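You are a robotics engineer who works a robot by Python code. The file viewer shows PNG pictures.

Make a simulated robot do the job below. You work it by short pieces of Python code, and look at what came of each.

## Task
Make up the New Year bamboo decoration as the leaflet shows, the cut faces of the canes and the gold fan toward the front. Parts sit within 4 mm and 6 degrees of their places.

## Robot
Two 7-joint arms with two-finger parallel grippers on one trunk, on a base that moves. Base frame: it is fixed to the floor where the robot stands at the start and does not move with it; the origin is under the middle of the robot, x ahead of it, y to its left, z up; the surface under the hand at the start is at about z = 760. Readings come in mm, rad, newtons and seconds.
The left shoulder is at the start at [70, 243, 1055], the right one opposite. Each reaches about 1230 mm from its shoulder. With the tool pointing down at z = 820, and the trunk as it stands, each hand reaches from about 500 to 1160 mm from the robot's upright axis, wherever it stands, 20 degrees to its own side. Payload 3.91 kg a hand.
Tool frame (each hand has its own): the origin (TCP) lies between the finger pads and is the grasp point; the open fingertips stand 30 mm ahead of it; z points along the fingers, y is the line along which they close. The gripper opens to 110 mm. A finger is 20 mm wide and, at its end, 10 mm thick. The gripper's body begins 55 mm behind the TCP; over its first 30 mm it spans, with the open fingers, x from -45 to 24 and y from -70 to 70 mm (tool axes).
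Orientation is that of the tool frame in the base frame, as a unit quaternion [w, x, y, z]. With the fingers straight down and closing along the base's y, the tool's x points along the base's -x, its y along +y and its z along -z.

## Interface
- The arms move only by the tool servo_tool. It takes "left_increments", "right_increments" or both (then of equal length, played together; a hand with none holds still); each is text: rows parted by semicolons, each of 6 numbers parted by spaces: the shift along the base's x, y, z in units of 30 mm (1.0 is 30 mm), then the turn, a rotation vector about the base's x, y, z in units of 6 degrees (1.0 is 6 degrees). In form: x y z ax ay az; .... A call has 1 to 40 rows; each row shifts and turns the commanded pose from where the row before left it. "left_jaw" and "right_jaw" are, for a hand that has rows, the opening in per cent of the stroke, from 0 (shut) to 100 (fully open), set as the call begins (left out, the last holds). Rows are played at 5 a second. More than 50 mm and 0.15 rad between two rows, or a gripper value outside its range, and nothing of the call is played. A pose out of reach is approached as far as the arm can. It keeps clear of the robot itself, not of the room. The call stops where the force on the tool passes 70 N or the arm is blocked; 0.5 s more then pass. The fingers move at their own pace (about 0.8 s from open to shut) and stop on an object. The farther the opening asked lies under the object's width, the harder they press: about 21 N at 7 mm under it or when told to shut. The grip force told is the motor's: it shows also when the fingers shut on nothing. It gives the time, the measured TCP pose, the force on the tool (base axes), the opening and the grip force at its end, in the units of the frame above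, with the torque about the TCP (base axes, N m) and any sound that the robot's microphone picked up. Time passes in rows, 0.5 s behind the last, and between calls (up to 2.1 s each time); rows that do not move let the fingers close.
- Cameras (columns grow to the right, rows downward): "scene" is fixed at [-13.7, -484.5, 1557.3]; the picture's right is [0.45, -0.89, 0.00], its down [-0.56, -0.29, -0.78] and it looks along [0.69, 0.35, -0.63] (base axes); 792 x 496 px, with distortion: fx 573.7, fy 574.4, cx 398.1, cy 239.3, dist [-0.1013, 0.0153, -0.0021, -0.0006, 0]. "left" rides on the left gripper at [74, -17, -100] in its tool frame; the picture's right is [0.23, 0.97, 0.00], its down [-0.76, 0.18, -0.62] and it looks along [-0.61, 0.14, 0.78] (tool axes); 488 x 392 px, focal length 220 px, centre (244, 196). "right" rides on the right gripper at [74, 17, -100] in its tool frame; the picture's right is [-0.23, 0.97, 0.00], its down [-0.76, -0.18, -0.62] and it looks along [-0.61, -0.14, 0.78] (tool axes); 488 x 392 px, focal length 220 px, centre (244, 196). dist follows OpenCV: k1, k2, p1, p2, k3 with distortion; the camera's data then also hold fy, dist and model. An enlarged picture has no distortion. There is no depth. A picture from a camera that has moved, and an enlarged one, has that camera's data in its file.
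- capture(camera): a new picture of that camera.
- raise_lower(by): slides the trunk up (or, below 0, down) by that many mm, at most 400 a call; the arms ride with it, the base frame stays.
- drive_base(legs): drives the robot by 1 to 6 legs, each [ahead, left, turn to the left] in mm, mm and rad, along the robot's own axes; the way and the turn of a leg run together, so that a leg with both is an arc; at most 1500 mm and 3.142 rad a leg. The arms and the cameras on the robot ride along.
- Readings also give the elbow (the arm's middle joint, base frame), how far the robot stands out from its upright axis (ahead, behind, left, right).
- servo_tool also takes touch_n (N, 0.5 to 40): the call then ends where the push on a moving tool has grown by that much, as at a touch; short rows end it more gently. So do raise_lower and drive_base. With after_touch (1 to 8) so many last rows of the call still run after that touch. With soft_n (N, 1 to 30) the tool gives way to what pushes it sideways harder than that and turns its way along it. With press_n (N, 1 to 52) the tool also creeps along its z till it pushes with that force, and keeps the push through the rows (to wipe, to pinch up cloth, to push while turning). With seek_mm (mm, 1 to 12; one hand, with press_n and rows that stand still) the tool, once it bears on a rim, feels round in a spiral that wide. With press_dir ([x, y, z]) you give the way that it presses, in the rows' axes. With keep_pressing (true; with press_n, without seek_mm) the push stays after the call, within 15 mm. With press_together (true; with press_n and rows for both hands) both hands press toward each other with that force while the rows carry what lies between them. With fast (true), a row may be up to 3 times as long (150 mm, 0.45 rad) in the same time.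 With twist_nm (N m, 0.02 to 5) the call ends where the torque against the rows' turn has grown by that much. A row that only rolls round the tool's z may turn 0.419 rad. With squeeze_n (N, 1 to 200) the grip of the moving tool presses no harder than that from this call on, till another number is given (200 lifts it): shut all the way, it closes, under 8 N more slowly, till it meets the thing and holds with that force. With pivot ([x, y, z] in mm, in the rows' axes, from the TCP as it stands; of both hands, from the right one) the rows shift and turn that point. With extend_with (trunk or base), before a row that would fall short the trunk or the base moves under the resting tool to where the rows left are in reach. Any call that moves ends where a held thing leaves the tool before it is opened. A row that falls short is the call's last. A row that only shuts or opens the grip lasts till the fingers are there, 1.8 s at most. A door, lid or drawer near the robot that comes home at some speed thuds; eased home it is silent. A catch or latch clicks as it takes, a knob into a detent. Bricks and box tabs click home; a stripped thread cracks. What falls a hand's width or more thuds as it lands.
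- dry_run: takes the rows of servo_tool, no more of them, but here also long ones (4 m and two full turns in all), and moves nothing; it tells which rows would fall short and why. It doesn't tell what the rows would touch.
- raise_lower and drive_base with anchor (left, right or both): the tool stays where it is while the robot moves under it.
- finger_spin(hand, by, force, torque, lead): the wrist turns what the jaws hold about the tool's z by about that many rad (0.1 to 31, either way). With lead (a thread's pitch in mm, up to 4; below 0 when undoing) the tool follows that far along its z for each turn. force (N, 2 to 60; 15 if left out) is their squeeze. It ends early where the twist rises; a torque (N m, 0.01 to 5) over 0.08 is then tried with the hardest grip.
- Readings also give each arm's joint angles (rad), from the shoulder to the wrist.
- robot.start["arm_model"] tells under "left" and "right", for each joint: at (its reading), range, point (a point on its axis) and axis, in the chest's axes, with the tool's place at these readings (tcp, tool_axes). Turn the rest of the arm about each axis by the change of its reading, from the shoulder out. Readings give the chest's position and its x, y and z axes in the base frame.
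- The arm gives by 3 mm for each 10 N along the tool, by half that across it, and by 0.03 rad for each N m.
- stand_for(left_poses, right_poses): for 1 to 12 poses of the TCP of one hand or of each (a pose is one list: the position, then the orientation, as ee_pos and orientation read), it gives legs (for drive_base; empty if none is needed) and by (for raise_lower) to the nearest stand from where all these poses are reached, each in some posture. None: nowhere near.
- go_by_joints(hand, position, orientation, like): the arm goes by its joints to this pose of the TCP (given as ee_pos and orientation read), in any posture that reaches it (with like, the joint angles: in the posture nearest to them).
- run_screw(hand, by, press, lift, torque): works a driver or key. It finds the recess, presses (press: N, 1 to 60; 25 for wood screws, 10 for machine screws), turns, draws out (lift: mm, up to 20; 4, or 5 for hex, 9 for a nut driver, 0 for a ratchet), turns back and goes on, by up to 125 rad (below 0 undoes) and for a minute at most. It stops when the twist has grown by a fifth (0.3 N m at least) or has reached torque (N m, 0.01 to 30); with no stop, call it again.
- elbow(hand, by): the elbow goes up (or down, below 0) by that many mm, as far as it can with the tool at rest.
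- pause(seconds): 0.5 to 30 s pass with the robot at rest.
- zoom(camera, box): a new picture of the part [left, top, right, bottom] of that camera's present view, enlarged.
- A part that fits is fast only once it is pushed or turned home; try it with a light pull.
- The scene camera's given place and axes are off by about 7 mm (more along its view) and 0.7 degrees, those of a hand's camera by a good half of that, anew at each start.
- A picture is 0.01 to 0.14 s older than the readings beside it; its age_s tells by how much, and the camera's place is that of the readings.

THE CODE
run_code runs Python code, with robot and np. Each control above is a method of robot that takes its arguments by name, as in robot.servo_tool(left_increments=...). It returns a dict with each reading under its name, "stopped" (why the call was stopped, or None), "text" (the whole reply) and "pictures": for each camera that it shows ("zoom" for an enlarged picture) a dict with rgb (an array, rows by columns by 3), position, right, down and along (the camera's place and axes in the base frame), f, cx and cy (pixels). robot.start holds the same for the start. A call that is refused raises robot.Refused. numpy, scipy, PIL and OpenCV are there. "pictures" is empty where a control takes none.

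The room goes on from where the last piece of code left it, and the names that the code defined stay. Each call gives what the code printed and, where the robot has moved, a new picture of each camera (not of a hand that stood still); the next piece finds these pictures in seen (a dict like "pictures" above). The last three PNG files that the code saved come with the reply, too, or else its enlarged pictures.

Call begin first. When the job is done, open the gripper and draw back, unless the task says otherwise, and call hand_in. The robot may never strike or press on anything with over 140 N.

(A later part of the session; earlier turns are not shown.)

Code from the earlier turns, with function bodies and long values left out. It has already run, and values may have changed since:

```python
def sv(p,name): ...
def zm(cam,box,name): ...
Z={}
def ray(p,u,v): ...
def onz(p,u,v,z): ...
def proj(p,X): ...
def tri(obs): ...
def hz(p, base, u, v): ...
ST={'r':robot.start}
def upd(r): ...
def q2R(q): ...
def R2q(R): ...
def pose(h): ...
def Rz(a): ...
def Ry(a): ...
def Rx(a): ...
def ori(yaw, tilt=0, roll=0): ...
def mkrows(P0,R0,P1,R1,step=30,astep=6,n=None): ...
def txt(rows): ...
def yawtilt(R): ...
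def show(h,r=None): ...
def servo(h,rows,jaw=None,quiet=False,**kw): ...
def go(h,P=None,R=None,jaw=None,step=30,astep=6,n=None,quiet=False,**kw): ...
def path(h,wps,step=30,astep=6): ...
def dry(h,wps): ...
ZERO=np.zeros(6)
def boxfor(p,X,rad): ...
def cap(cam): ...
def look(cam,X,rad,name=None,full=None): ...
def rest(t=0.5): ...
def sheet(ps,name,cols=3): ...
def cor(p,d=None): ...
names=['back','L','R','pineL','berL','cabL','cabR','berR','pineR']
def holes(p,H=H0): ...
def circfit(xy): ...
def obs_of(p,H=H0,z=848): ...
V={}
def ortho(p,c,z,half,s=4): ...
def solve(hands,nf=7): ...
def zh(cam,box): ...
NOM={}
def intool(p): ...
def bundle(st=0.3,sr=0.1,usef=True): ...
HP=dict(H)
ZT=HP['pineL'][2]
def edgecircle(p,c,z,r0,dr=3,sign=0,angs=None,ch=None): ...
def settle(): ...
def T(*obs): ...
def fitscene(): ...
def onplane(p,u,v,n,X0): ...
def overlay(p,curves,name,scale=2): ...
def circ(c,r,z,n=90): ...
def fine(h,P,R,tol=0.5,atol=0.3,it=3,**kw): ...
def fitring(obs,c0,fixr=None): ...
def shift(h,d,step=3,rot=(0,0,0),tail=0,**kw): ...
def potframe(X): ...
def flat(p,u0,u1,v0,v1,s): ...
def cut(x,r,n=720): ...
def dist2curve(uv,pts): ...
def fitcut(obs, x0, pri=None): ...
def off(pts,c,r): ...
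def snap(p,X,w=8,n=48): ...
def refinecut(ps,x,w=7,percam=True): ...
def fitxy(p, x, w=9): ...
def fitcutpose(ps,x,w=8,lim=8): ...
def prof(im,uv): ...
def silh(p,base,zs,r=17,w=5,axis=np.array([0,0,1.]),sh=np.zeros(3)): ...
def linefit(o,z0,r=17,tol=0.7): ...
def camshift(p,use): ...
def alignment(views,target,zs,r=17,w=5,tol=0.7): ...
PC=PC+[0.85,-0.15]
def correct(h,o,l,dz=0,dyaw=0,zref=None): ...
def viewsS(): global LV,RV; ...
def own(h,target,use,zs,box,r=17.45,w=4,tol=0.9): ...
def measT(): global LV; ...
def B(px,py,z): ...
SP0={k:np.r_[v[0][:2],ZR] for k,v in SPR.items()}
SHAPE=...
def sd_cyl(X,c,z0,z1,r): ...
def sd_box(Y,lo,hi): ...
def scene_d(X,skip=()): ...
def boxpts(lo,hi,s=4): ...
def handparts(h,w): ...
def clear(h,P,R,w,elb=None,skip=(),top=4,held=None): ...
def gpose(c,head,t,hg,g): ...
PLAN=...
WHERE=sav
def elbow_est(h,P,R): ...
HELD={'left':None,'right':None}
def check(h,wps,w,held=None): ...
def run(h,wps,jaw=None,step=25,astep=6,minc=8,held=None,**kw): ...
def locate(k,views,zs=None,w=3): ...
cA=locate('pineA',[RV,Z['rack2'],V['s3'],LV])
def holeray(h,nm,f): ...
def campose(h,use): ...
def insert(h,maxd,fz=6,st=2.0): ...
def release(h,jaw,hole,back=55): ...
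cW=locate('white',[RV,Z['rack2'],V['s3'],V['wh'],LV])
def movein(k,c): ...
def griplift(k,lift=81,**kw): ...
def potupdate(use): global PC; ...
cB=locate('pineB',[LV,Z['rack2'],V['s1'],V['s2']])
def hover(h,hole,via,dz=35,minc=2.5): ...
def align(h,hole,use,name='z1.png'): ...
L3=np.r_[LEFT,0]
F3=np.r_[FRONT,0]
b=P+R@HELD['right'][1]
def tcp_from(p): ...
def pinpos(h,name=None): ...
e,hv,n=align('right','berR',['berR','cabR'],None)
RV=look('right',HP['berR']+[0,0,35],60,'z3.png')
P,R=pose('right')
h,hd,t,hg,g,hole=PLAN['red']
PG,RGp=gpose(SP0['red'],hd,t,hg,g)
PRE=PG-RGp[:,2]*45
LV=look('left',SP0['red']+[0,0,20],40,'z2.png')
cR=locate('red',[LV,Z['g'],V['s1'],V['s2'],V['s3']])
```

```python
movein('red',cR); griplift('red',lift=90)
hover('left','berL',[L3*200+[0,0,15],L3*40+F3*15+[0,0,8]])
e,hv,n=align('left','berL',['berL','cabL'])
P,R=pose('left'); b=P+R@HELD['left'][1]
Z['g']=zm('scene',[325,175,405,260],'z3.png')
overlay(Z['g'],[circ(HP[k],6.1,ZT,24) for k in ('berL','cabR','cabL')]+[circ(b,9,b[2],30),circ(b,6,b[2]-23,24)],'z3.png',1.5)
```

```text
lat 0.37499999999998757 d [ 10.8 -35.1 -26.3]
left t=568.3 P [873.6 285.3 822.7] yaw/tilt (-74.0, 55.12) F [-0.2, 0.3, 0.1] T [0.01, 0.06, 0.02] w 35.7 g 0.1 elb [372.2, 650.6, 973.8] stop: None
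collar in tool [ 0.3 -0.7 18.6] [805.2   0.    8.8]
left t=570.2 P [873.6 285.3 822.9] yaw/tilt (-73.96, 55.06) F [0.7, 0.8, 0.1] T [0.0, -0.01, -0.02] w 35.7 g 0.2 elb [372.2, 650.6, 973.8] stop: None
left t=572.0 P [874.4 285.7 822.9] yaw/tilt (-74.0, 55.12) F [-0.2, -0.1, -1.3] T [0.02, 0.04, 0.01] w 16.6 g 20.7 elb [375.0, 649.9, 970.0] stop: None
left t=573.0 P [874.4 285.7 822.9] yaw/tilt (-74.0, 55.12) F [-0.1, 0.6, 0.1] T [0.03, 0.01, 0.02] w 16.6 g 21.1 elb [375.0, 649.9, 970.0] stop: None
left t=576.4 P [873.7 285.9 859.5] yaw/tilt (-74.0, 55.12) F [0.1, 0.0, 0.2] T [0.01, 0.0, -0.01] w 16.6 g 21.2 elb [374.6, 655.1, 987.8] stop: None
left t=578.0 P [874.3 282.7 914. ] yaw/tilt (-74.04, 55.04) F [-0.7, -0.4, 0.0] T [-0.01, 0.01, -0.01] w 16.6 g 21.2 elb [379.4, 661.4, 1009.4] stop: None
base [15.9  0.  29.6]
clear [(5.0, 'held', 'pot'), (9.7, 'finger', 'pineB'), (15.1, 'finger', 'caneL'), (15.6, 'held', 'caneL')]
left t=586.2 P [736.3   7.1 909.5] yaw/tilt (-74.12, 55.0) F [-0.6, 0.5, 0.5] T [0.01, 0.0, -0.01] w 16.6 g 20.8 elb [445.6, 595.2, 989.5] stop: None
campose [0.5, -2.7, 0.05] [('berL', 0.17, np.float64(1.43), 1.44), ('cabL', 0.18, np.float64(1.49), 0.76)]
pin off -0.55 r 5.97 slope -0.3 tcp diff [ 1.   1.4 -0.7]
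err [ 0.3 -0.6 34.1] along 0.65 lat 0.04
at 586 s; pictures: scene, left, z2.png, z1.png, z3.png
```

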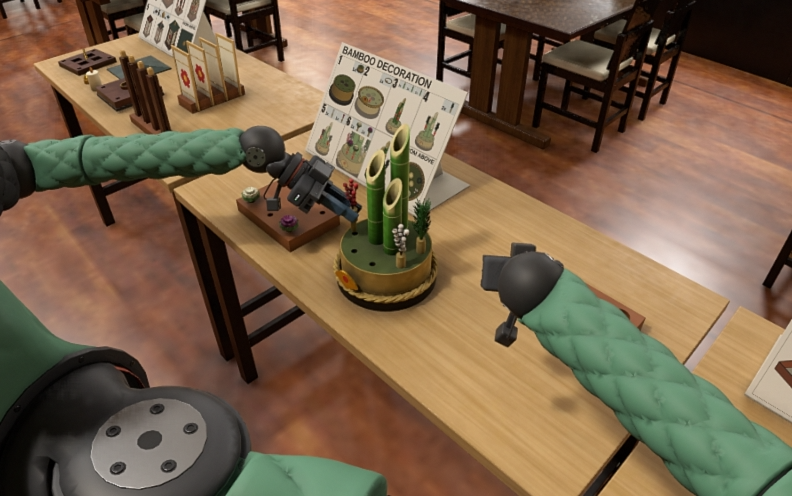

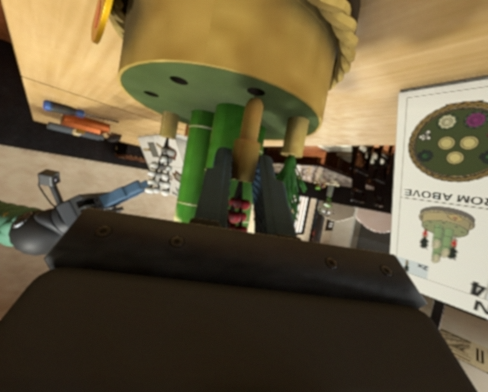

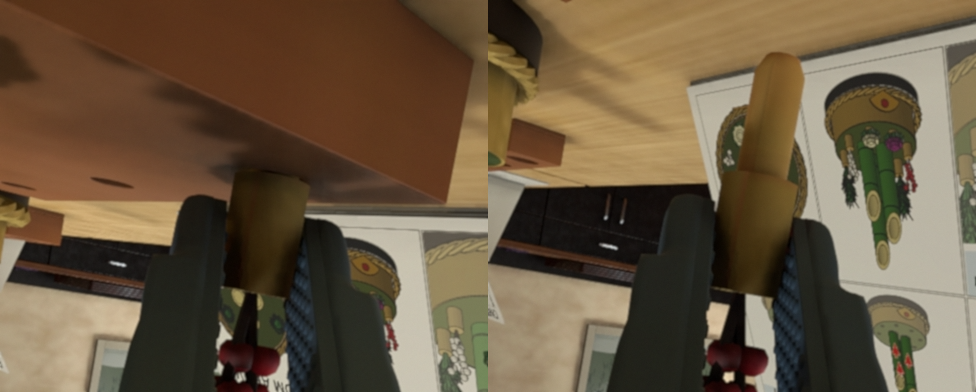

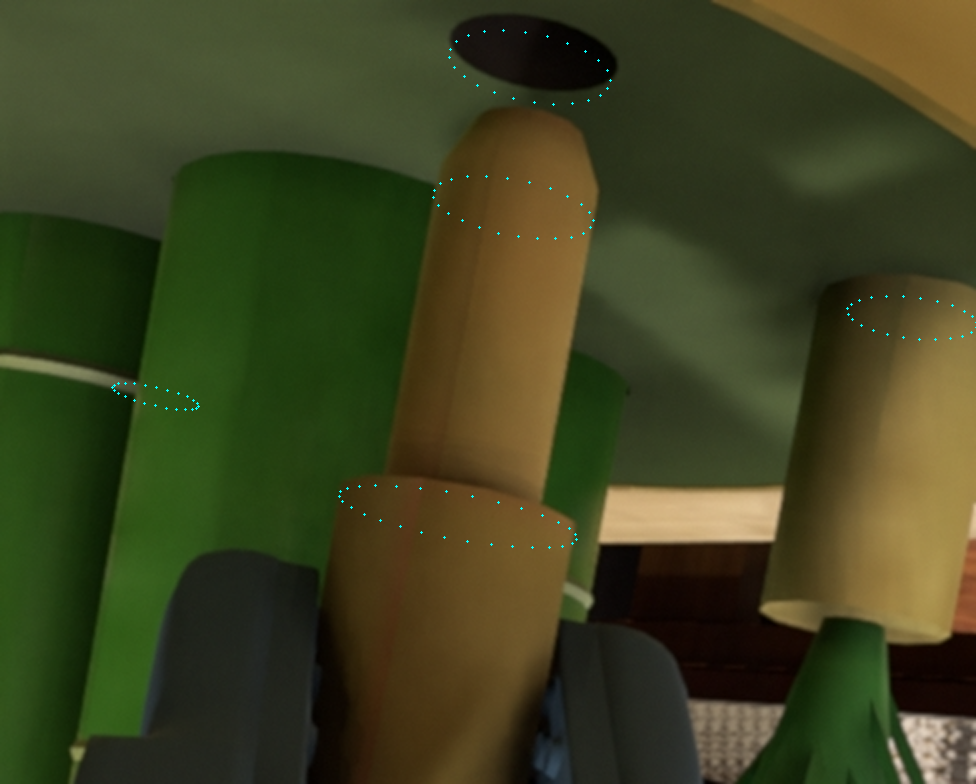

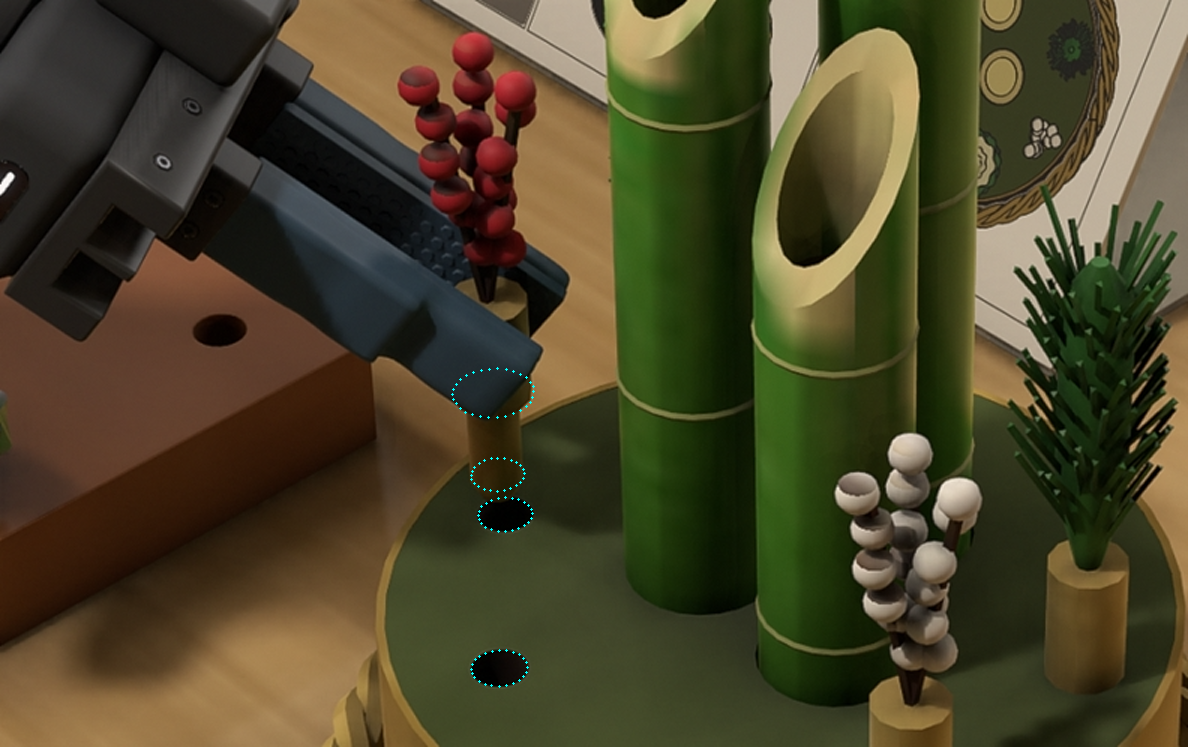

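```python
def align2(h,hole,use,box,suse):
    e,hv,n=align(h,hole,use,None)
    p=zm('scene',box,'z3.png'); sh=camshift(p,suse); zb=ZT+e[2]
    n2,o=silh(p,HP[hole],np.arange(zb-22,zb-6,1.),6,3,sh=sh); ok=abs(o[:,2]-6)<0.6; print('scene',n2,np.round(o[:,1:],1).tolist()); assert ok.sum()>=3
    X=np.linalg.solve(np.array([n[:2],n2[:2]]),[e@n,np.median(o[ok,1])]); print('offset',X); return X
X=align2('left','berL',['berL','cabL'],[330,195,400,270],['berL','cabL','cabR'])
assert np.linalg.norm(X)<3
shift('left',np.r_[-X,-1],tail=3); settle()
X=align2('left','berL',['berL','cabL'],[330,195,400,270],['cabL','cabR'])
assert np.linalg.norm(X)<2
if np.linalg.norm(X)>0.7: shift('left',np.r_[-0.7*X,0],tail=3)
insert('left',40,st=2.5)
Z['g']=zm('scene',[325,175,405,260],'z3.png')
```

```text
campose [0.55, -2.78, 0.05] [('berL', 0.18, np.float64(1.43), 1.47), ('cabL', 0.19, np.float64(1.54), 1.03)]
pin off -0.55 r 5.97 slope -0.2 tcp diff [ 1.   1.4 -0.7]
err [ 0.3 -0.7 34. ] along 0.75 lat 0.05
camshift [[-0.1, 0.0], [-0.1, 0.1], [-0.1, 0.0]]
scene [-0.5  0.8  0. ] [[1.4, 6.0], [1.4, 6.0], [1.5, 6.0], [1.4, 6.0], [1.1, 5.7], [1.2, 5.8], [1.4, 5.9], [1.4, 5.9], [1.4, 5.9], [1.5, 5.9], [1.4, 5.9], [1.4, 5.9], [1.4, 5.9], [1.3, 6.0], [0.5, 6.9], [1.5, 5.9]]
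offset [-0.5  1.4]
left t=587.1 P [735.6   6.8 908. ] yaw/tilt (-74.12, 55.0) F [0.2, -0.7, 0.0] T [0.0, 0.03, -0.02] w 16.6 g 21.4 elb [445.3, 594.3, 987.8] stop: None
campose [0.34, -2.27, -1.31] [('berL', 0.18, np.float64(1.49), 1.13), ('cabL', 0.18, np.float64(1.53), 0.8)]
pin off -0.55 r 5.97 slope -0.2 tcp diff [1.9 0.1 0.8]
err [ 0.5 -1.7 32.7] along 1.73 lat -0.20
camshift [[-0.1, 0.2], [-0.1, 0.0]]
scene [-0.5  0.8  0. ] [[0.3, 6.0], [0.3, 6.0], [0.3, 6.0], [0.3, 6.0], [0.4, 6.0], [0.3, 6.0], [-0.0, 5.7], [-0.0, 5.7], [0.6, 5.7], [0.5, 5.7], [0.5, 5.7], [0.5, 5.7], [0.3, 5.9], [0.3, 5.9], [0.3, 6.0], [0.2, 6.1]]
offset [-0.3  0.2]
  base z 876.5 [737.8   5.6] F [-0.2  0.2 -0.2]
  base z 873.4 [736.9   6.6] F [-0.8  0.2 -0.6]
  base z 870.9 [737.5   4.9] F [ 0.4  0.2 -0.6]
  base z 867.0 [737.6   5. ] F [-0.9  1.3  0.7]
  base z 865.4 [737.3   6.8] F [-0.5  0.4 -0.7]
  base z 863.0 [736.4   5.1] F [0.8 0.7 0.1]
  base z 861.2 [737.5   5.8] F [-1.1 -0.8 -0.3]
  base z 857.2 [737.6   6.3] F [-0.4 -0.4  0.2]
  base z 855.2 [736.4   4.9] F [ 0.1  0.4 -0.6]
  base z 851.8 [737.6   5.9] F [ 0.  -0.1 -0.2]
  base z 850.0 [737.    5.4] F [ 0.  -0.1 -0.4]
  base z 847.6 [736.1   4.8] F [-0.2  0.5  0.2]
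  base z 845.2 [737.1   6.1] F [ 0.9 -0.9  3.1]
  base z 845.0 [735.9   6.2] F [0.2 1.2 4.6]
  base z 845.1 [736.    6.2] F [-1.2 -0.1  5.9]
  base z 845.1 [736.    6.3] F [-1.3 -0.9  8.9]
at 606 s; pictures: scene, left, z3.png
```

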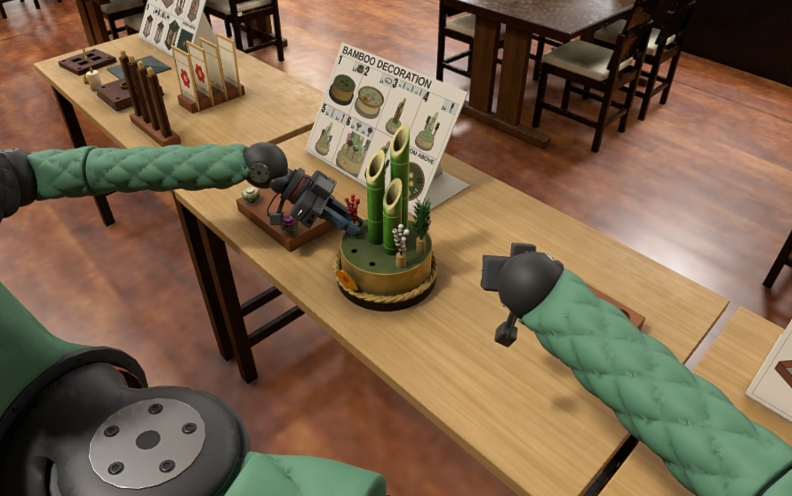

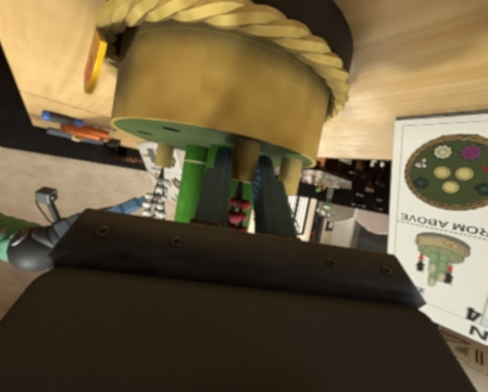

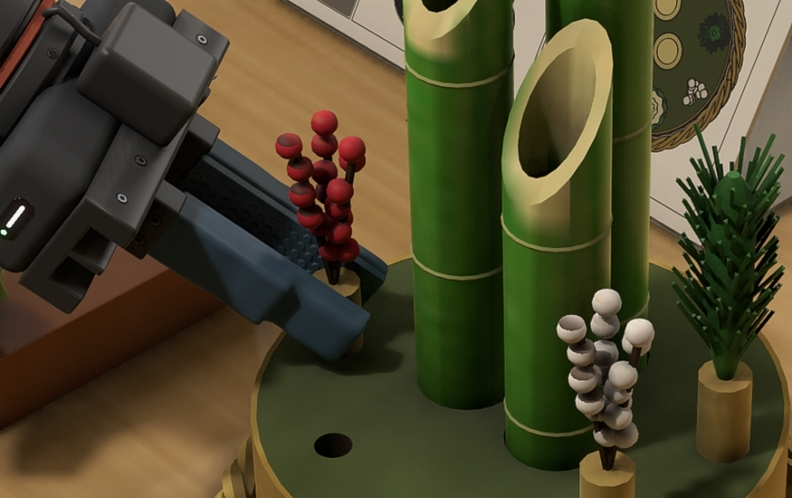

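```python
release('left',25,'berL',back=60)
P,R=pose('left'); run('left',[(P+[-10,50,40],R),([720,270,960],ori(-40,30))],step=15,minc=5,held='red',jaw=25)
servo('left',[ZERO]*4,jaw=60,quiet=True); settle()
V['s4']=cap('left')
SHAPE['ber']=[(0,26,9),(26,34,5),(34,52,11),(52,70,14),(70,95,18)]
sav=dict(WHERE)
WHERE['cream']=HP['cabR']; WHERE['purple']=None
for hd in (-30,-20,-10,0): print('cream first',hd,clear('left',*gpose(HP['cabR'],hd,45,16,25),47,held='cream',top=3))
WHERE['purple']=HP['cabL']
for t in (35,45,55):
  for hd in (-44,-48,-52,-56): print('purple',t,hd,[c for c in clear('left',*gpose(HP['cabL'],hd,t,16,25),46,held='purple',top=5) if c[2]!='pot'][:3])
WHERE=sav
Z['cab']=zm('scene',[235,178,310,245],'z1.png')
```

```text
left t=612.3 P [723.3  53.3 908.6] yaw/tilt (-73.96, 55.07) F [-0.5, 0.1, -0.5] T [-0.01, 0.0, 0.05] w 27.6 g 0.1 elb [414.8, 632.1, 999.1] stop: None
clear [(66.0, 'finger', 'pineB'), (66.1, 'finger', 'pot'), (81.7, 'finger', 'caneL'), (95.3, 'finger', 'fan')]
left t=618.2 P [720.2 270.7 960.1] yaw/tilt (-39.83, 29.96) F [-0.2, -0.8, -0.3] T [0.01, 0.0, 0.01] w 27.6 g 0.0 elb [322.8, 715.2, 1092.9] stop: None
cream first -30 [(5.4, 'finger', 'pot'), (18.0, 'finger', 'caneR'), (19.3, 'body', 'red')]
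cream first -20 [(5.4, 'finger', 'pot'), (21.6, 'finger', 'caneL'), (22.9, 'finger', 'caneR')]
cream first -10 [(5.4, 'finger', 'pot'), (22.9, 'finger', 'white'), (25.0, 'finger', 'caneL')]
cream first 0 [(5.4, 'finger', 'pot'), (17.1, 'finger', 'white'), (29.7, 'finger', 'caneL')]
purple 35 -44 [(3.4, 'finger', 'cream'), (4.0, 'finger', 'red'), (6.4, 'body', 'red')]
purple 35 -48 [(2.5, 'finger', 'red'), (2.6, 'body', 'red'), (5.7, 'finger', 'cream')]
purple 35 -52 [(0.3, 'body', 'red'), (1.2, 'finger', 'red'), (8.0, 'finger', 'cream')]
purple 35 -56 [(-1.4, 'body', 'red'), (0.1, 'finger', 'red'), (8.3, 'finger', 'caneL')]
purple 45 -44 [(4.1, 'finger', 'cream'), (5.9, 'finger', 'red'), (15.2, 'finger', 'caneL')]
purple 45 -48 [(4.8, 'finger', 'red'), (6.3, 'finger', 'cream'), (12.9, 'finger', 'caneL')]
purple 45 -52 [(3.6, 'finger', 'red'), (8.6, 'finger', 'cream'), (10.7, 'finger', 'caneL')]
purple 45 -56 [(1.5, 'finger', 'red'), (8.6, 'body', 'red'), (8.7, 'finger', 'caneL')]
purple 55 -44 [(5.7, 'finger', 'cream'), (7.8, 'finger', 'red'), (16.0, 'finger', 'caneL')]
purple 55 -48 [(5.9, 'finger', 'red'), (7.7, 'finger', 'cream'), (13.7, 'finger', 'caneL')]
purple 55 -52 [(4.3, 'finger', 'red'), (9.8, 'finger', 'cream'), (11.5, 'finger', 'caneL')]
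purple 55 -56 [(3.3, 'finger', 'red'), (9.4, 'finger', 'caneL'), (11.9, 'finger', 'cream')]
at 621 s; pictures: scene, left, z1.png
```

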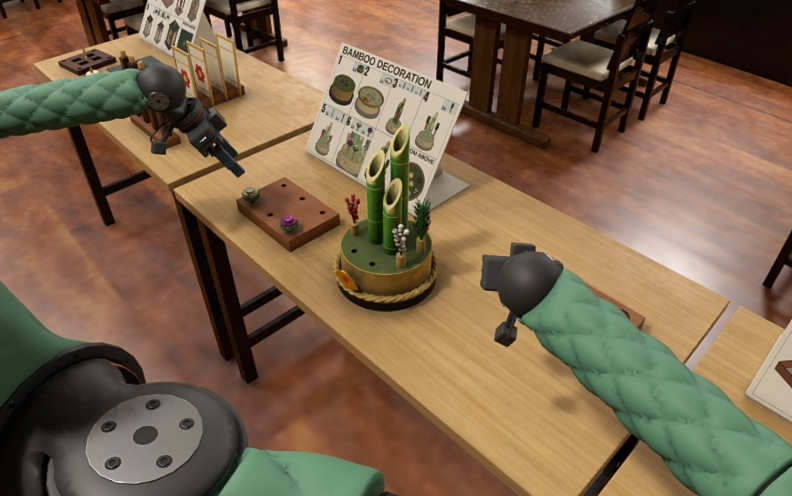

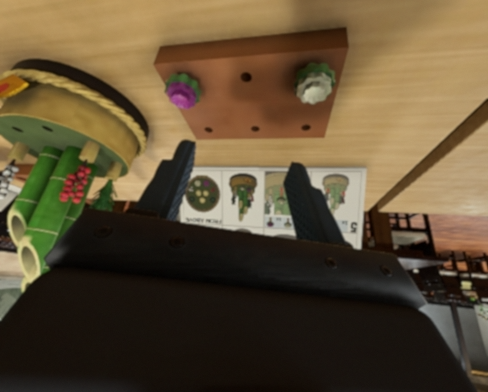

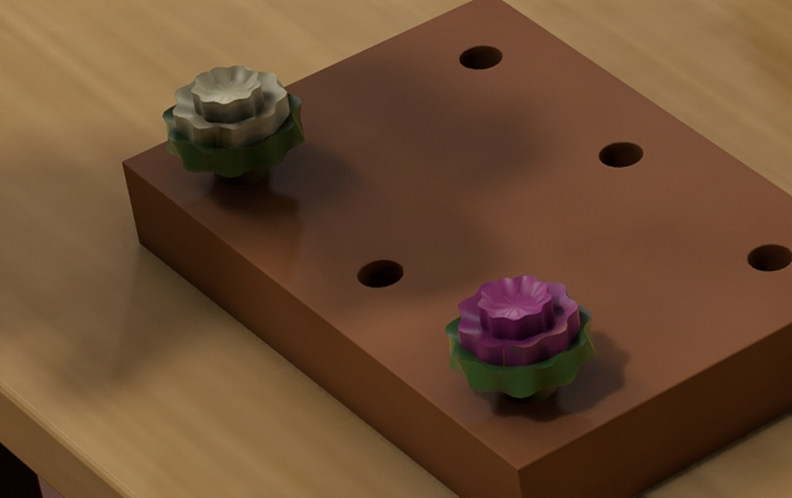

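```python
SP0['cream']=cW+(cR-cB); SP0['purple']=cW+(cA-cB); WHERE['cream']=SP0['cream']; WHERE['purple']=SP0['purple']; print(SP0['cream'],SP0['purple'])
PLAN['cream']=('left',-20,52,16.5,24,'cabR'); PLAN['purple']=('left',-46,55,16.5,24,'cabL')
def cabin(k,via):
    h,hd,t,hg,g,hole=PLAN[k]; c=WHERE[k]; PG,R_=gpose(c,hd,t,hg,g); PRE=PG-R_[:,2]*45
    run(h,via+[(PRE-R_[:,2]*40,R_),(PRE,R_)],held=k,step=15)
    P=(pose(h)[0]+tcp_from(cap(h))[0]+PRE)/3; r=shift(h,PG-P,step=3,touch_n=3); settle(); assert not r['stopped']
    f=cap(h); p=look(h,c+[0,0,14],42,None,f); P,R=tcp_from(f); n,o=silh(p,c,np.arange(c[2]+0.5,c[2]+5,0.5),9,3); print(np.round(o,1).tolist())
    it=R.T@(c+n*np.median(o[:,1])+[0,0,hg]-P); print('in tool',it)
    overlay(p,[circ(c,9,c[2],30),circ(c,21.5,c[2]+18,50),circ(c,10,c[2]+30,30)],'z1.png',2); return it
it=cabin('cream',[])
Z['g']=zm('scene',[215,160,290,230],'z2.png')
```

```text
[792.4 299.8 793. ] [744.3 158.5 793. ]
clear [(35.3, 'finger', 'rack'), (63.6, 'finger', 'table'), (104.9, 'body', 'table'), (105.2, 'finger', 'purple')]
left t=624.2 P [749.5 333.2 850.5] yaw/tilt (-39.19, 51.94) F [1.6, 0.5, 0.4] T [-0.02, 0.0, 0.01] w 65.7 g 0.0 elb [248.4, 746.7, 1058.2] stop: None
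left t=627.7 P [778.3 309.8 824.6] yaw/tilt (-39.19, 51.94) F [-0.5, -0.8, -0.7] T [-0.01, -0.03, 0.03] w 65.7 g 0.0 elb [282.8, 724.7, 1039.8] stop: None
[[793.5, 0.7, 8.8], [794.0, 0.7, 8.8], [794.5, 0.7, 8.7], [795.0, 0.7, 8.7], [795.5, 0.7, 8.8], [796.0, 0.7, 8.8], [796.5, 0.7, 8.8], [797.0, 0.7, 8.7], [797.5, 0.7, 8.8]]
in tool [ 0.7  0.3 23.2]
at 629 s; pictures: scene, left, z1.png, z2.png
```

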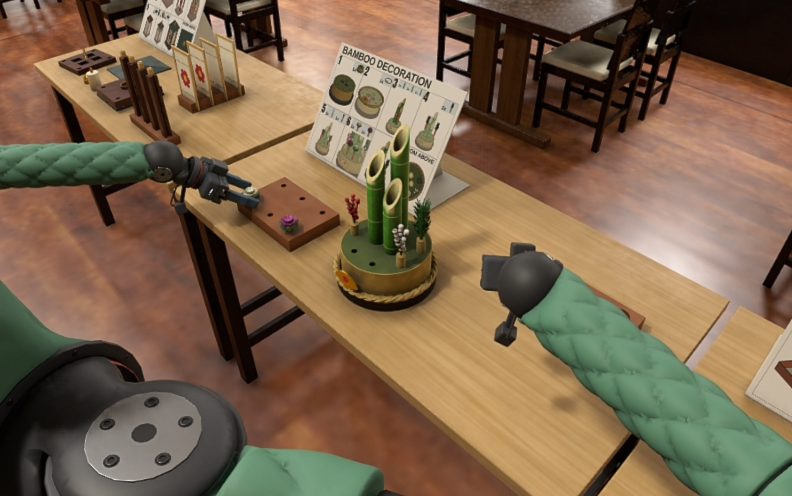

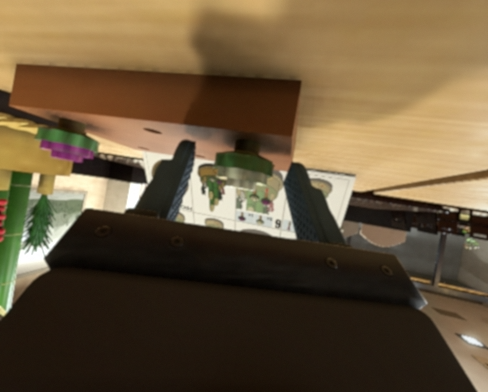

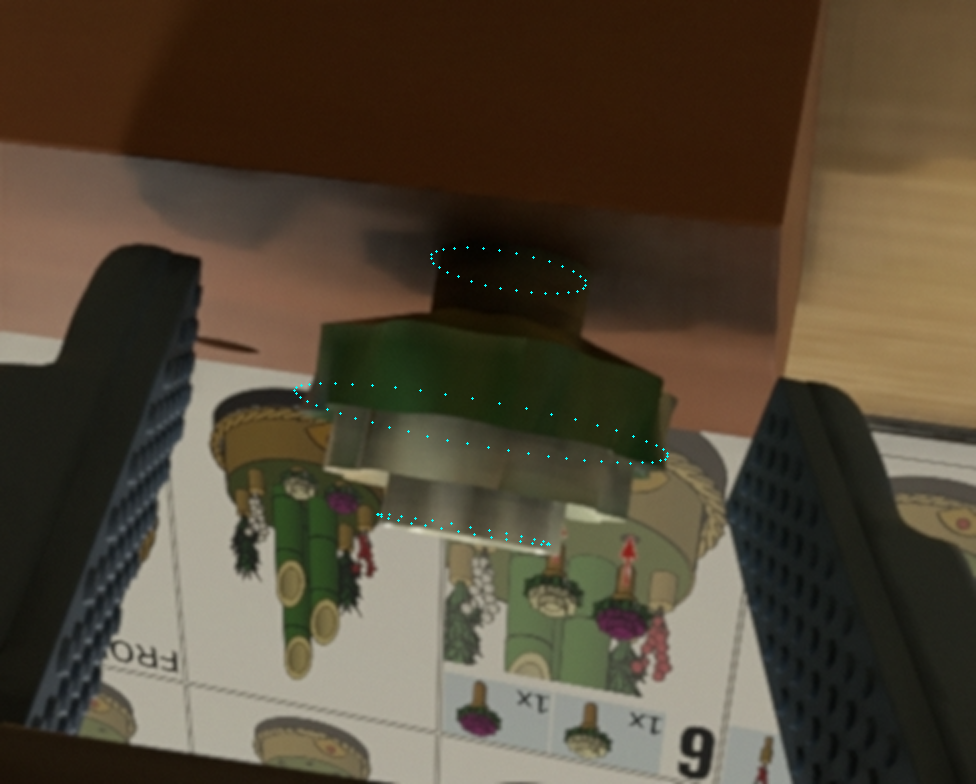

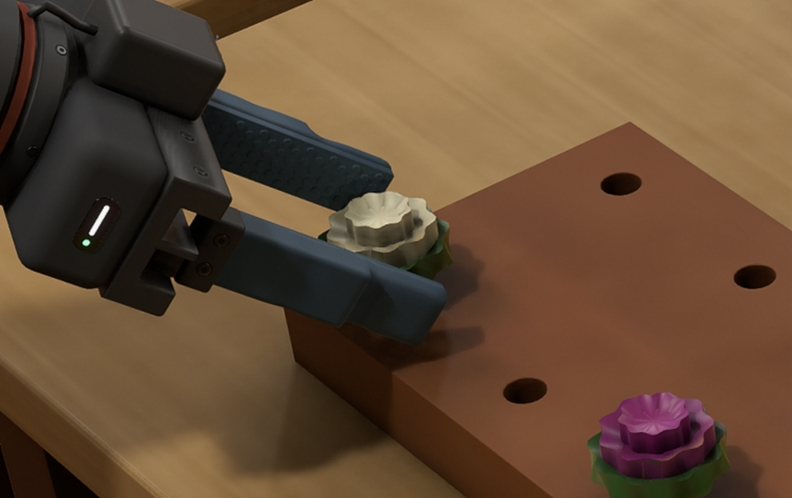

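```python
griplift('cream',lift=95,squeeze_n=15)
hover('left','cabR',[L3*200+F3*50+[0,0,15],L3*60+F3*60+[0,0,12],F3*25+[0,0,6]])
X=align2('left','cabR',['cabR','cabL'],[335,215,410,290],['cabL','cabR'])
```

```text
left t=631.2 P [778.6 310.2 824.7] yaw/tilt (-39.11, 52.19) F [1.3, -0.2, 1.7] T [-0.02, -0.06, 0.01] w 38.2 g 13.6 elb [279.9, 725.1, 1035.9] stop: None
left t=632.2 P [778.6 310.2 824.7] yaw/tilt (-39.11, 52.19) F [0.7, 0.5, 0.1] T [-0.07, -0.03, 0.0] w 38.2 g 13.5 elb [279.9, 725.1, 1035.9] stop: None
left t=635.5 P [779.2 310.1 861. ] yaw/tilt (-39.11, 52.19) F [0.0, 0.2, -0.9] T [0.0, -0.02, 0.0] w 38.2 g 14.1 elb [280.2, 726.8, 1050.2] stop: None
left t=637.1 P [778.6 310.6 920.4] yaw/tilt (-39.2, 52.17) F [0.0, 0.4, 0.0] T [0.01, 0.02, 0.02] w 38.2 g 13.7 elb [277.4, 732.4, 1060.8] stop: None
base [14.5  0.  33.1]
clear [(5.0, 'held', 'pot'), (16.6, 'held', 'caneR'), (18.2, 'held', 'white'), (20.9, 'finger', 'caneR')]
left t=647.1 P [663.  -73.7 911.9] yaw/tilt (-39.02, 52.11) F [0.5, 0.3, 0.3] T [0.01, -0.01, 0.0] w 38.2 g 13.5 elb [485.7, 511.8, 929.2] stop: None
campose [0.51, -0.16, 0.27] [('cabR', 0.07, np.float64(1.52), 1.29), ('cabL', 0.08, np.float64(2.0), 1.09)]
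pin off -0.33 r 5.88 slope 0.1 tcp diff [ 0.3  0.  -0.2]
err [-0.2 -1.2 35.5] along 0.45 lat -1.08
camshift [[0.6, 0.3], [0.1, 0.1]]
scene [-0.5  0.9  0. ] [[-1.6, 6.0], [-1.6, 6.0], [-1.6, 6.0], [-1.6, 6.0], [-1.6, 6.0], [-1.6, 6.0], [-1.6, 5.9], [-0.6, 5.0], [0.1, 4.3], [-0.4, 4.8], [-1.4, 5.8], [-1.8, 6.2], [-0.2, 4.0], [2.2, 6.1], [-0.6, 8.3], [1.3, 5.3]]
offset [ 0.4 -1.6]
at 647 s; pictures: scene, left, z2.png, z3.png
```

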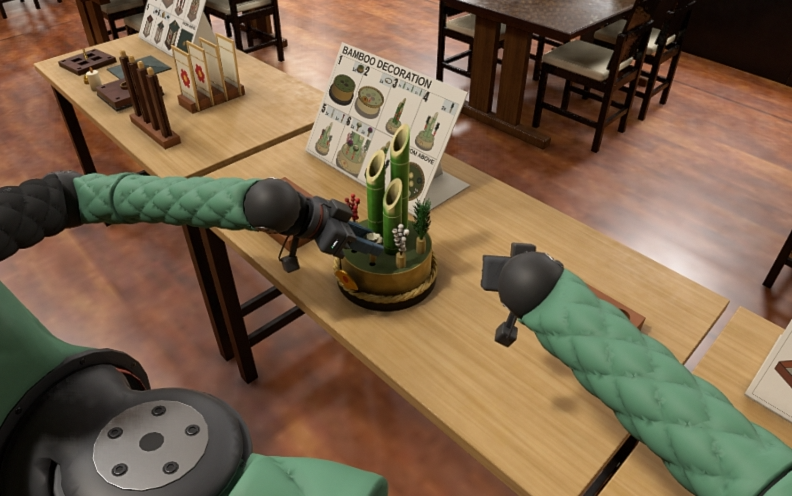

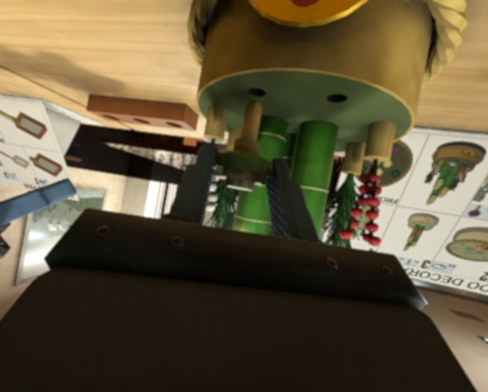

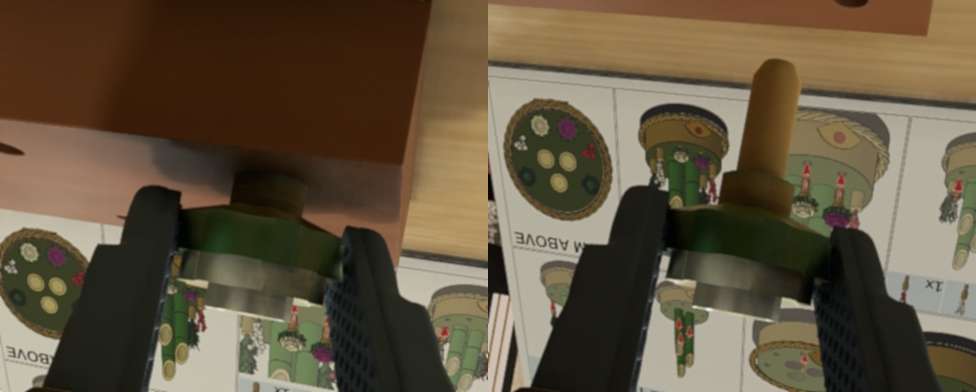

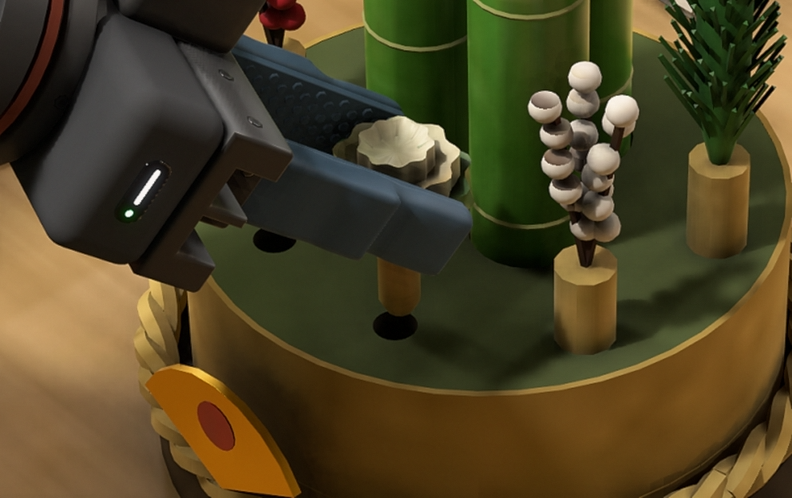

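```python
shift('left',np.r_[-X,-1.5],tail=3); settle()
X=align2('left','cabR',['cabR','cabL'],[335,215,410,290],['cabR'])
assert np.linalg.norm(X)<2
if np.linalg.norm(X)>0.7: shift('left',np.r_[-0.7*X,0],tail=3)
insert('left',42,fz=4.5,st=2.5)
Z['g']=zm('scene',[335,215,410,290],'z3.png'); LV=zh('left',[185,90,305,210]); sv(LV,'z2.png')
```

```text
left t=648.0 P [663.9 -72.  910.3] yaw/tilt (-39.02, 52.11) F [-0.5, 0.7, 0.4] T [-0.03, 0.0, -0.03] w 38.2 g 13.4 elb [480.2, 510.8, 924.9] stop: None
campose [-0.45, -1.14, 0.44] [('cabR', 0.06, np.float64(1.5), 2.51), ('cabL', 0.06, np.float64(2.01), 1.2)]
pin off -0.35 r 5.85 slope 0.0 tcp diff [-1.   0.6 -0.1]
err [-1.6  0.1 34.2] along -1.39 lat -0.79
camshift [[0.0, 0.1]]
scene [-0.5  0.9  0. ] [[-0.4, 6.0], [-0.4, 6.0], [-0.4, 6.0], [-0.4, 6.0], [-0.4, 6.0], [-0.4, 6.0], [0.1, 5.4], [1.0, 4.5], [-0.3, 5.9], [-0.2, 5.8], [-1.8, 7.2], [-0.2, 5.7], [-0.0, 5.1], [0.3, 6.6], [-0.3, 8.6], [-0.4, 8.1]]
offset [-0.4 -0.7]
left t=649.9 P [663.9 -72.  910.4] yaw/tilt (-39.02, 52.11) F [-0.2, -0.7, -0.1] T [0.02, 0.02, 0.01] w 38.2 g 13.8 elb [480.2, 510.8, 924.9] stop: None
  base z 875.7 [663.  -71.9] F [-0.2  0.5 -0.7]
  base z 874.5 [662.3 -72.5] F [ 0.4  0.7 -0.4]
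  base z 870.4 [663.6 -72. ] F [-0.4  0.8  0. ]
  base z 867.5 [663.4 -72.8] F [-1.  -0.9  0. ]
  base z 864.5 [664.3 -71.4] F [-1.6 -1.   0.5]
  base z 862.4 [663.4 -72.6] F [ 0.   0.1 -0.6]
  base z 859.3 [663.4 -72.1] F [-0.6 -1.2  0.4]
  base z 857.3 [663.8 -72.5] F [-0.3  0.5  0.3]
  base z 855.1 [663.2 -72.2] F [ 1.2 -0.4  0.3]
  base z 852.6 [663.4 -71.8] F [-0.7 -0.7 -0.4]
  base z 849.7 [663.4 -73.1] F [-0.9  0.6 -0.7]
  base z 848.7 [663.8 -72.2] F [-0.3  0.8  0.5]
  base z 845.5 [664.8 -72.1] F [-0.5  0.   1.8]
  base z 845.4 [664.6 -71.6] F [ 0.6 -1.7 11. ]
at 665 s; pictures: scene, left, z3.png, z2.png
```

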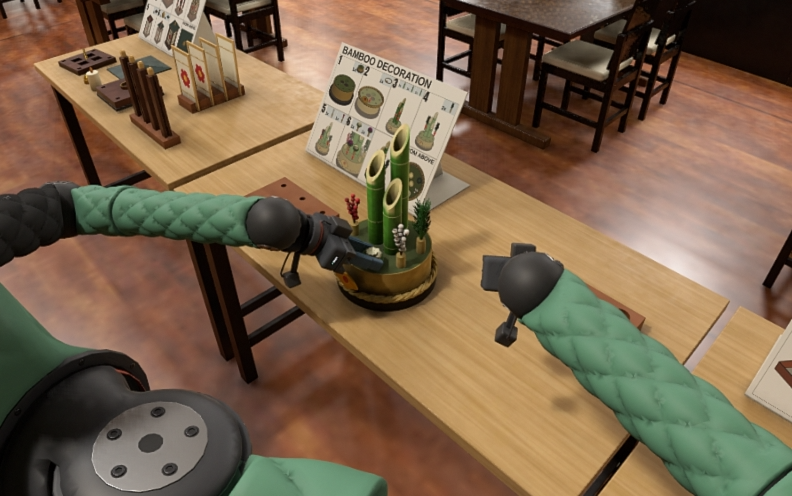

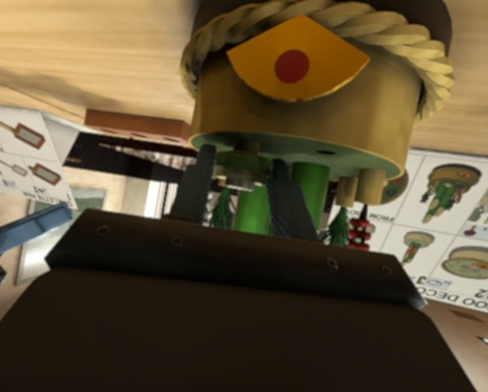

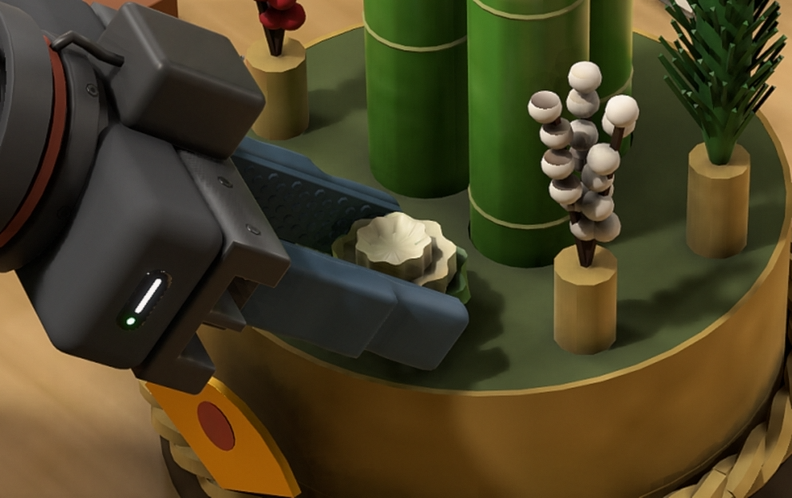

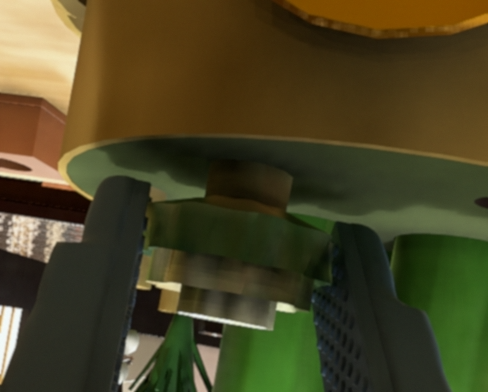

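```python
release('left',46,'cabR',back=60)
sav=dict(WHERE); WHERE['purple']=None
for t in (55,60):
  for hd in (-42,-46,-50):
    out=[]
    for dz,w in ((0,45),(12,39),(24,39),(36,39)):
        out.append([c for c in clear('left',*gpose(HP['cabL']+[0,0,dz],hd,t,16.5,24),w,top=6) if c[2]!='pot'][0])
    print(t,hd,out)
WHERE=sav
PLAN['purple']=('left',-44,56,16.5,24,'cabL')
P,R=pose('left'); run('left',[(P+[-25,60,25],R),([650,150,920],ori(-50,54))],step=15,minc=5,held='cream')
servo('left',[ZERO]*4,jaw=58,quiet=True)
it=cabin('purple',[])
```

```text
left t=672.8 P [627.5 -42.5 912.1] yaw/tilt (-38.75, 52.15) F [0.1, 0.8, -0.1] T [0.0, 0.02, 0.02] w 50.1 g 0.2 elb [461.6, 540.4, 922.8] stop: None
55 -42 [(4.3, 'finger', 'cream'), (8.5, 'finger', 'red'), (7.8, 'finger', 'red'), (4.4, 'finger', 'red')]
55 -46 [(5.9, 'finger', 'cream'), (6.7, 'finger', 'red'), (6.1, 'finger', 'red'), (2.7, 'finger', 'red')]
55 -50 [(5.3, 'finger', 'red'), (5.3, 'finger', 'red'), (4.3, 'finger', 'red'), (1.2, 'finger', 'red')]
60 -42 [(4.9, 'finger', 'cream'), (9.6, 'finger', 'red'), (9.4, 'finger', 'red'), (5.4, 'finger', 'red')]
60 -46 [(6.8, 'finger', 'cream'), (7.7, 'finger', 'red'), (7.4, 'finger', 'red'), (3.4, 'finger', 'red')]
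60 -50 [(5.8, 'finger', 'red'), (6.1, 'finger', 'red'), (5.7, 'finger', 'red'), (1.7, 'finger', 'red')]
clear [(55.2, 'finger', 'pot'), (58.1, 'finger', 'fan'), (58.6, 'finger', 'red'), (74.3, 'finger', 'caneL')]
left t=678.1 P [648.9 150.2 919.9] yaw/tilt (-50.06, 53.86) F [-0.8, 0.9, 0.0] T [0.01, 0.01, -0.01] w 50.1 g 0.1 elb [309.3, 710.1, 1032.1] stop: None
clear [(30.0, 'finger', 'rack'), (61.0, 'finger', 'table'), (66.6, 'body', 'rack'), (74.9, 'cam', 'table')]
left t=683.0 P [718.5 210.5 848.4] yaw/tilt (-62.79, 56.03) F [-1.0, -0.4, 0.5] T [-0.01, 0.01, -0.02] w 64.1 g 0.1 elb [307.4, 714.3, 1033.5] stop: None
left t=686.7 P [736.1 175.5 822.5] yaw/tilt (-62.96, 55.96) F [0.1, -0.1, 0.0] T [-0.03, 0.01, 0.02] w 64.1 g 0.0 elb [336.0, 691.6, 1011.6] stop: None
[[793.5, -0.7, 8.9], [794.0, -0.7, 8.9], [794.5, -0.7, 8.9], [795.0, -0.7, 8.9], [795.5, -0.7, 8.9], [796.0, -0.7, 8.9], [796.5, -0.7, 8.9], [797.0, -0.7, 8.9], [797.5, -0.7, 8.9]]
in tool [ 0.3 -1.  24.3]
at 688 s; pictures: scene, left, z1.png
```

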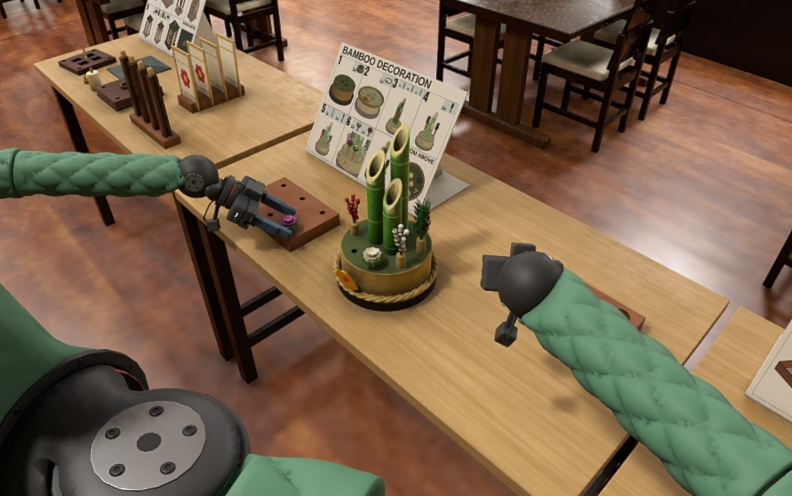

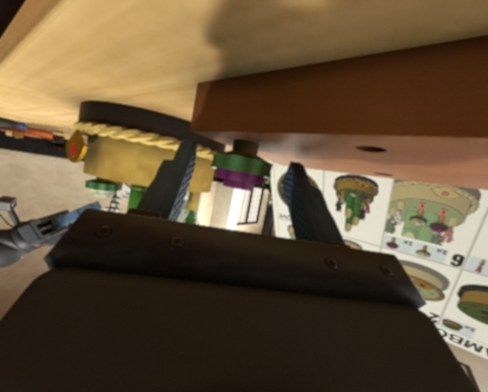

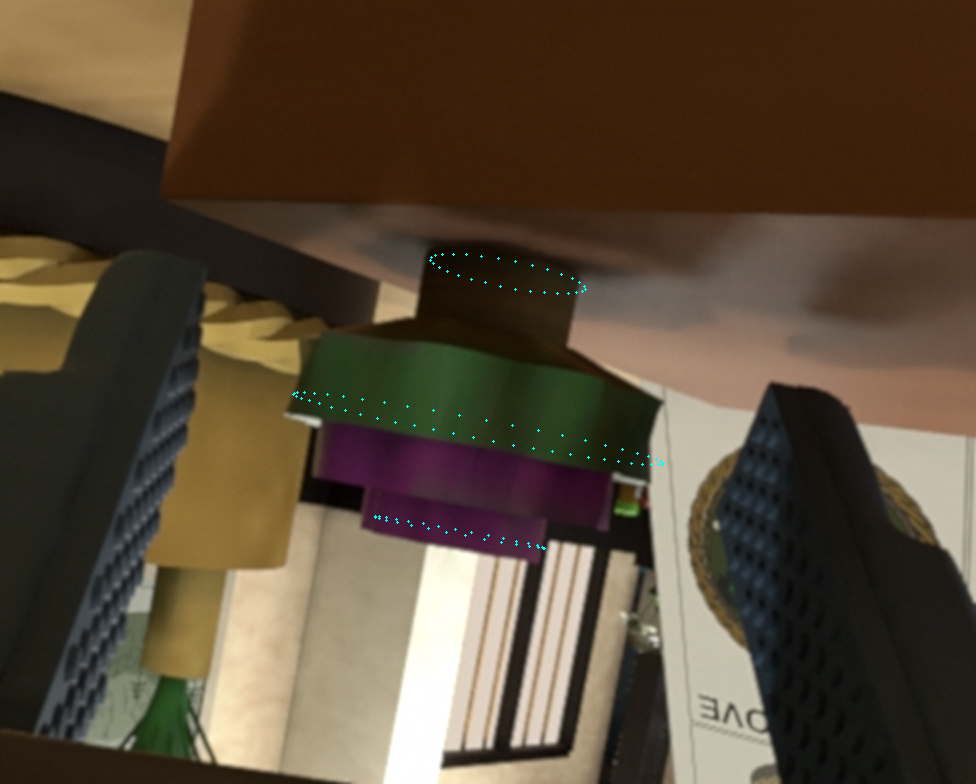

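```python
shift('left',pose('left')[1][:,1]*it[1],tail=3)
griplift('purple',lift=95,squeeze_n=15)
hover('left','cabL',[L3*160+F3*50+[0,0,15],L3*30+F3*65+[0,0,8],F3*25+[0,0,3]],dz=34,minc=2)
X=align2('left','cabL',['cabL'],[325,195,400,275],['cabL'])
LV=zh('left',[170,60,400,240]); sv(LV,'z1.png')
```

```text
left t=688.5 P [735.7 175.5 822.4] yaw/tilt (-62.96, 55.96) F [-0.2, 1.2, -0.2] T [0.01, 0.04, -0.01] w 64.1 g 0.0 elb [336.0, 691.6, 1011.6] stop: None
left t=690.9 P [735.6 175.  822.6] yaw/tilt (-62.91, 55.7) F [0.6, 1.1, 0.1] T [0.0, -0.03, 0.01] w 38.0 g 12.5 elb [338.2, 691.7, 1013.0] stop: None
left t=691.9 P [735.6 175.  822.6] yaw/tilt (-62.91, 55.7) F [0.3, 0.2, -0.9] T [0.01, 0.02, 0.02] w 38.0 g 12.3 elb [338.2, 691.7, 1013.0] stop: None
left t=695.3 P [735.7 175.1 859.2] yaw/tilt (-62.93, 55.61) F [-0.5, 0.1, -0.5] T [-0.02, -0.03, 0.04] w 38.0 g 12.9 elb [336.6, 696.4, 1026.2] stop: None
left t=696.9 P [736. 176. 918.] yaw/tilt (-62.77, 55.67) F [-0.3, 0.5, -0.3] T [0.02, 0.0, 0.02] w 38.0 g 12.1 elb [341.5, 701.8, 1048.9] stop: None
base [14.   0.  32.1]
clear [(3.6, 'finger', 'red'), (4.0, 'held', 'pot'), (14.5, 'finger', 'caneL'), (16.9, 'held', 'caneL')]
left t=704.1 P [685.9 -17.9 909. ] yaw/tilt (-62.88, 55.64) F [0.6, 0.6, -0.1] T [0.0, 0.0, 0.02] w 38.0 g 12.3 elb [443.4, 592.5, 985.7] stop: None
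campose [0.29, 0.37, -0.37] [('cabL', 0.01, np.float64(1.37), 1.12)]
pin off -0.48 r 6.03 slope -0.5 tcp diff [0.3 0.5 0.7]
err [ 0.5  0.7 34.8] along -0.31 lat 0.85
camshift [[0.1, 0.1]]
scene [-0.5  0.8  0. ] [[-0.4, 5.7], [-0.4, 5.8], [-0.4, 5.8], [-0.4, 5.8], [-0.5, 5.8], [-0.5, 5.8], [-0.6, 5.6], [0.3, 6.4], [1.0, 7.2], [1.0, 7.2], [1.4, 7.5], [-1.6, 4.7], [1.0, 7.3], [2.0, 6.5], [-0.5, 5.3], [-1.1, 4.8]]
offset [0.9 0.1]
at 704 s; pictures: scene, left, z2.png, z3.png, z1.png
```

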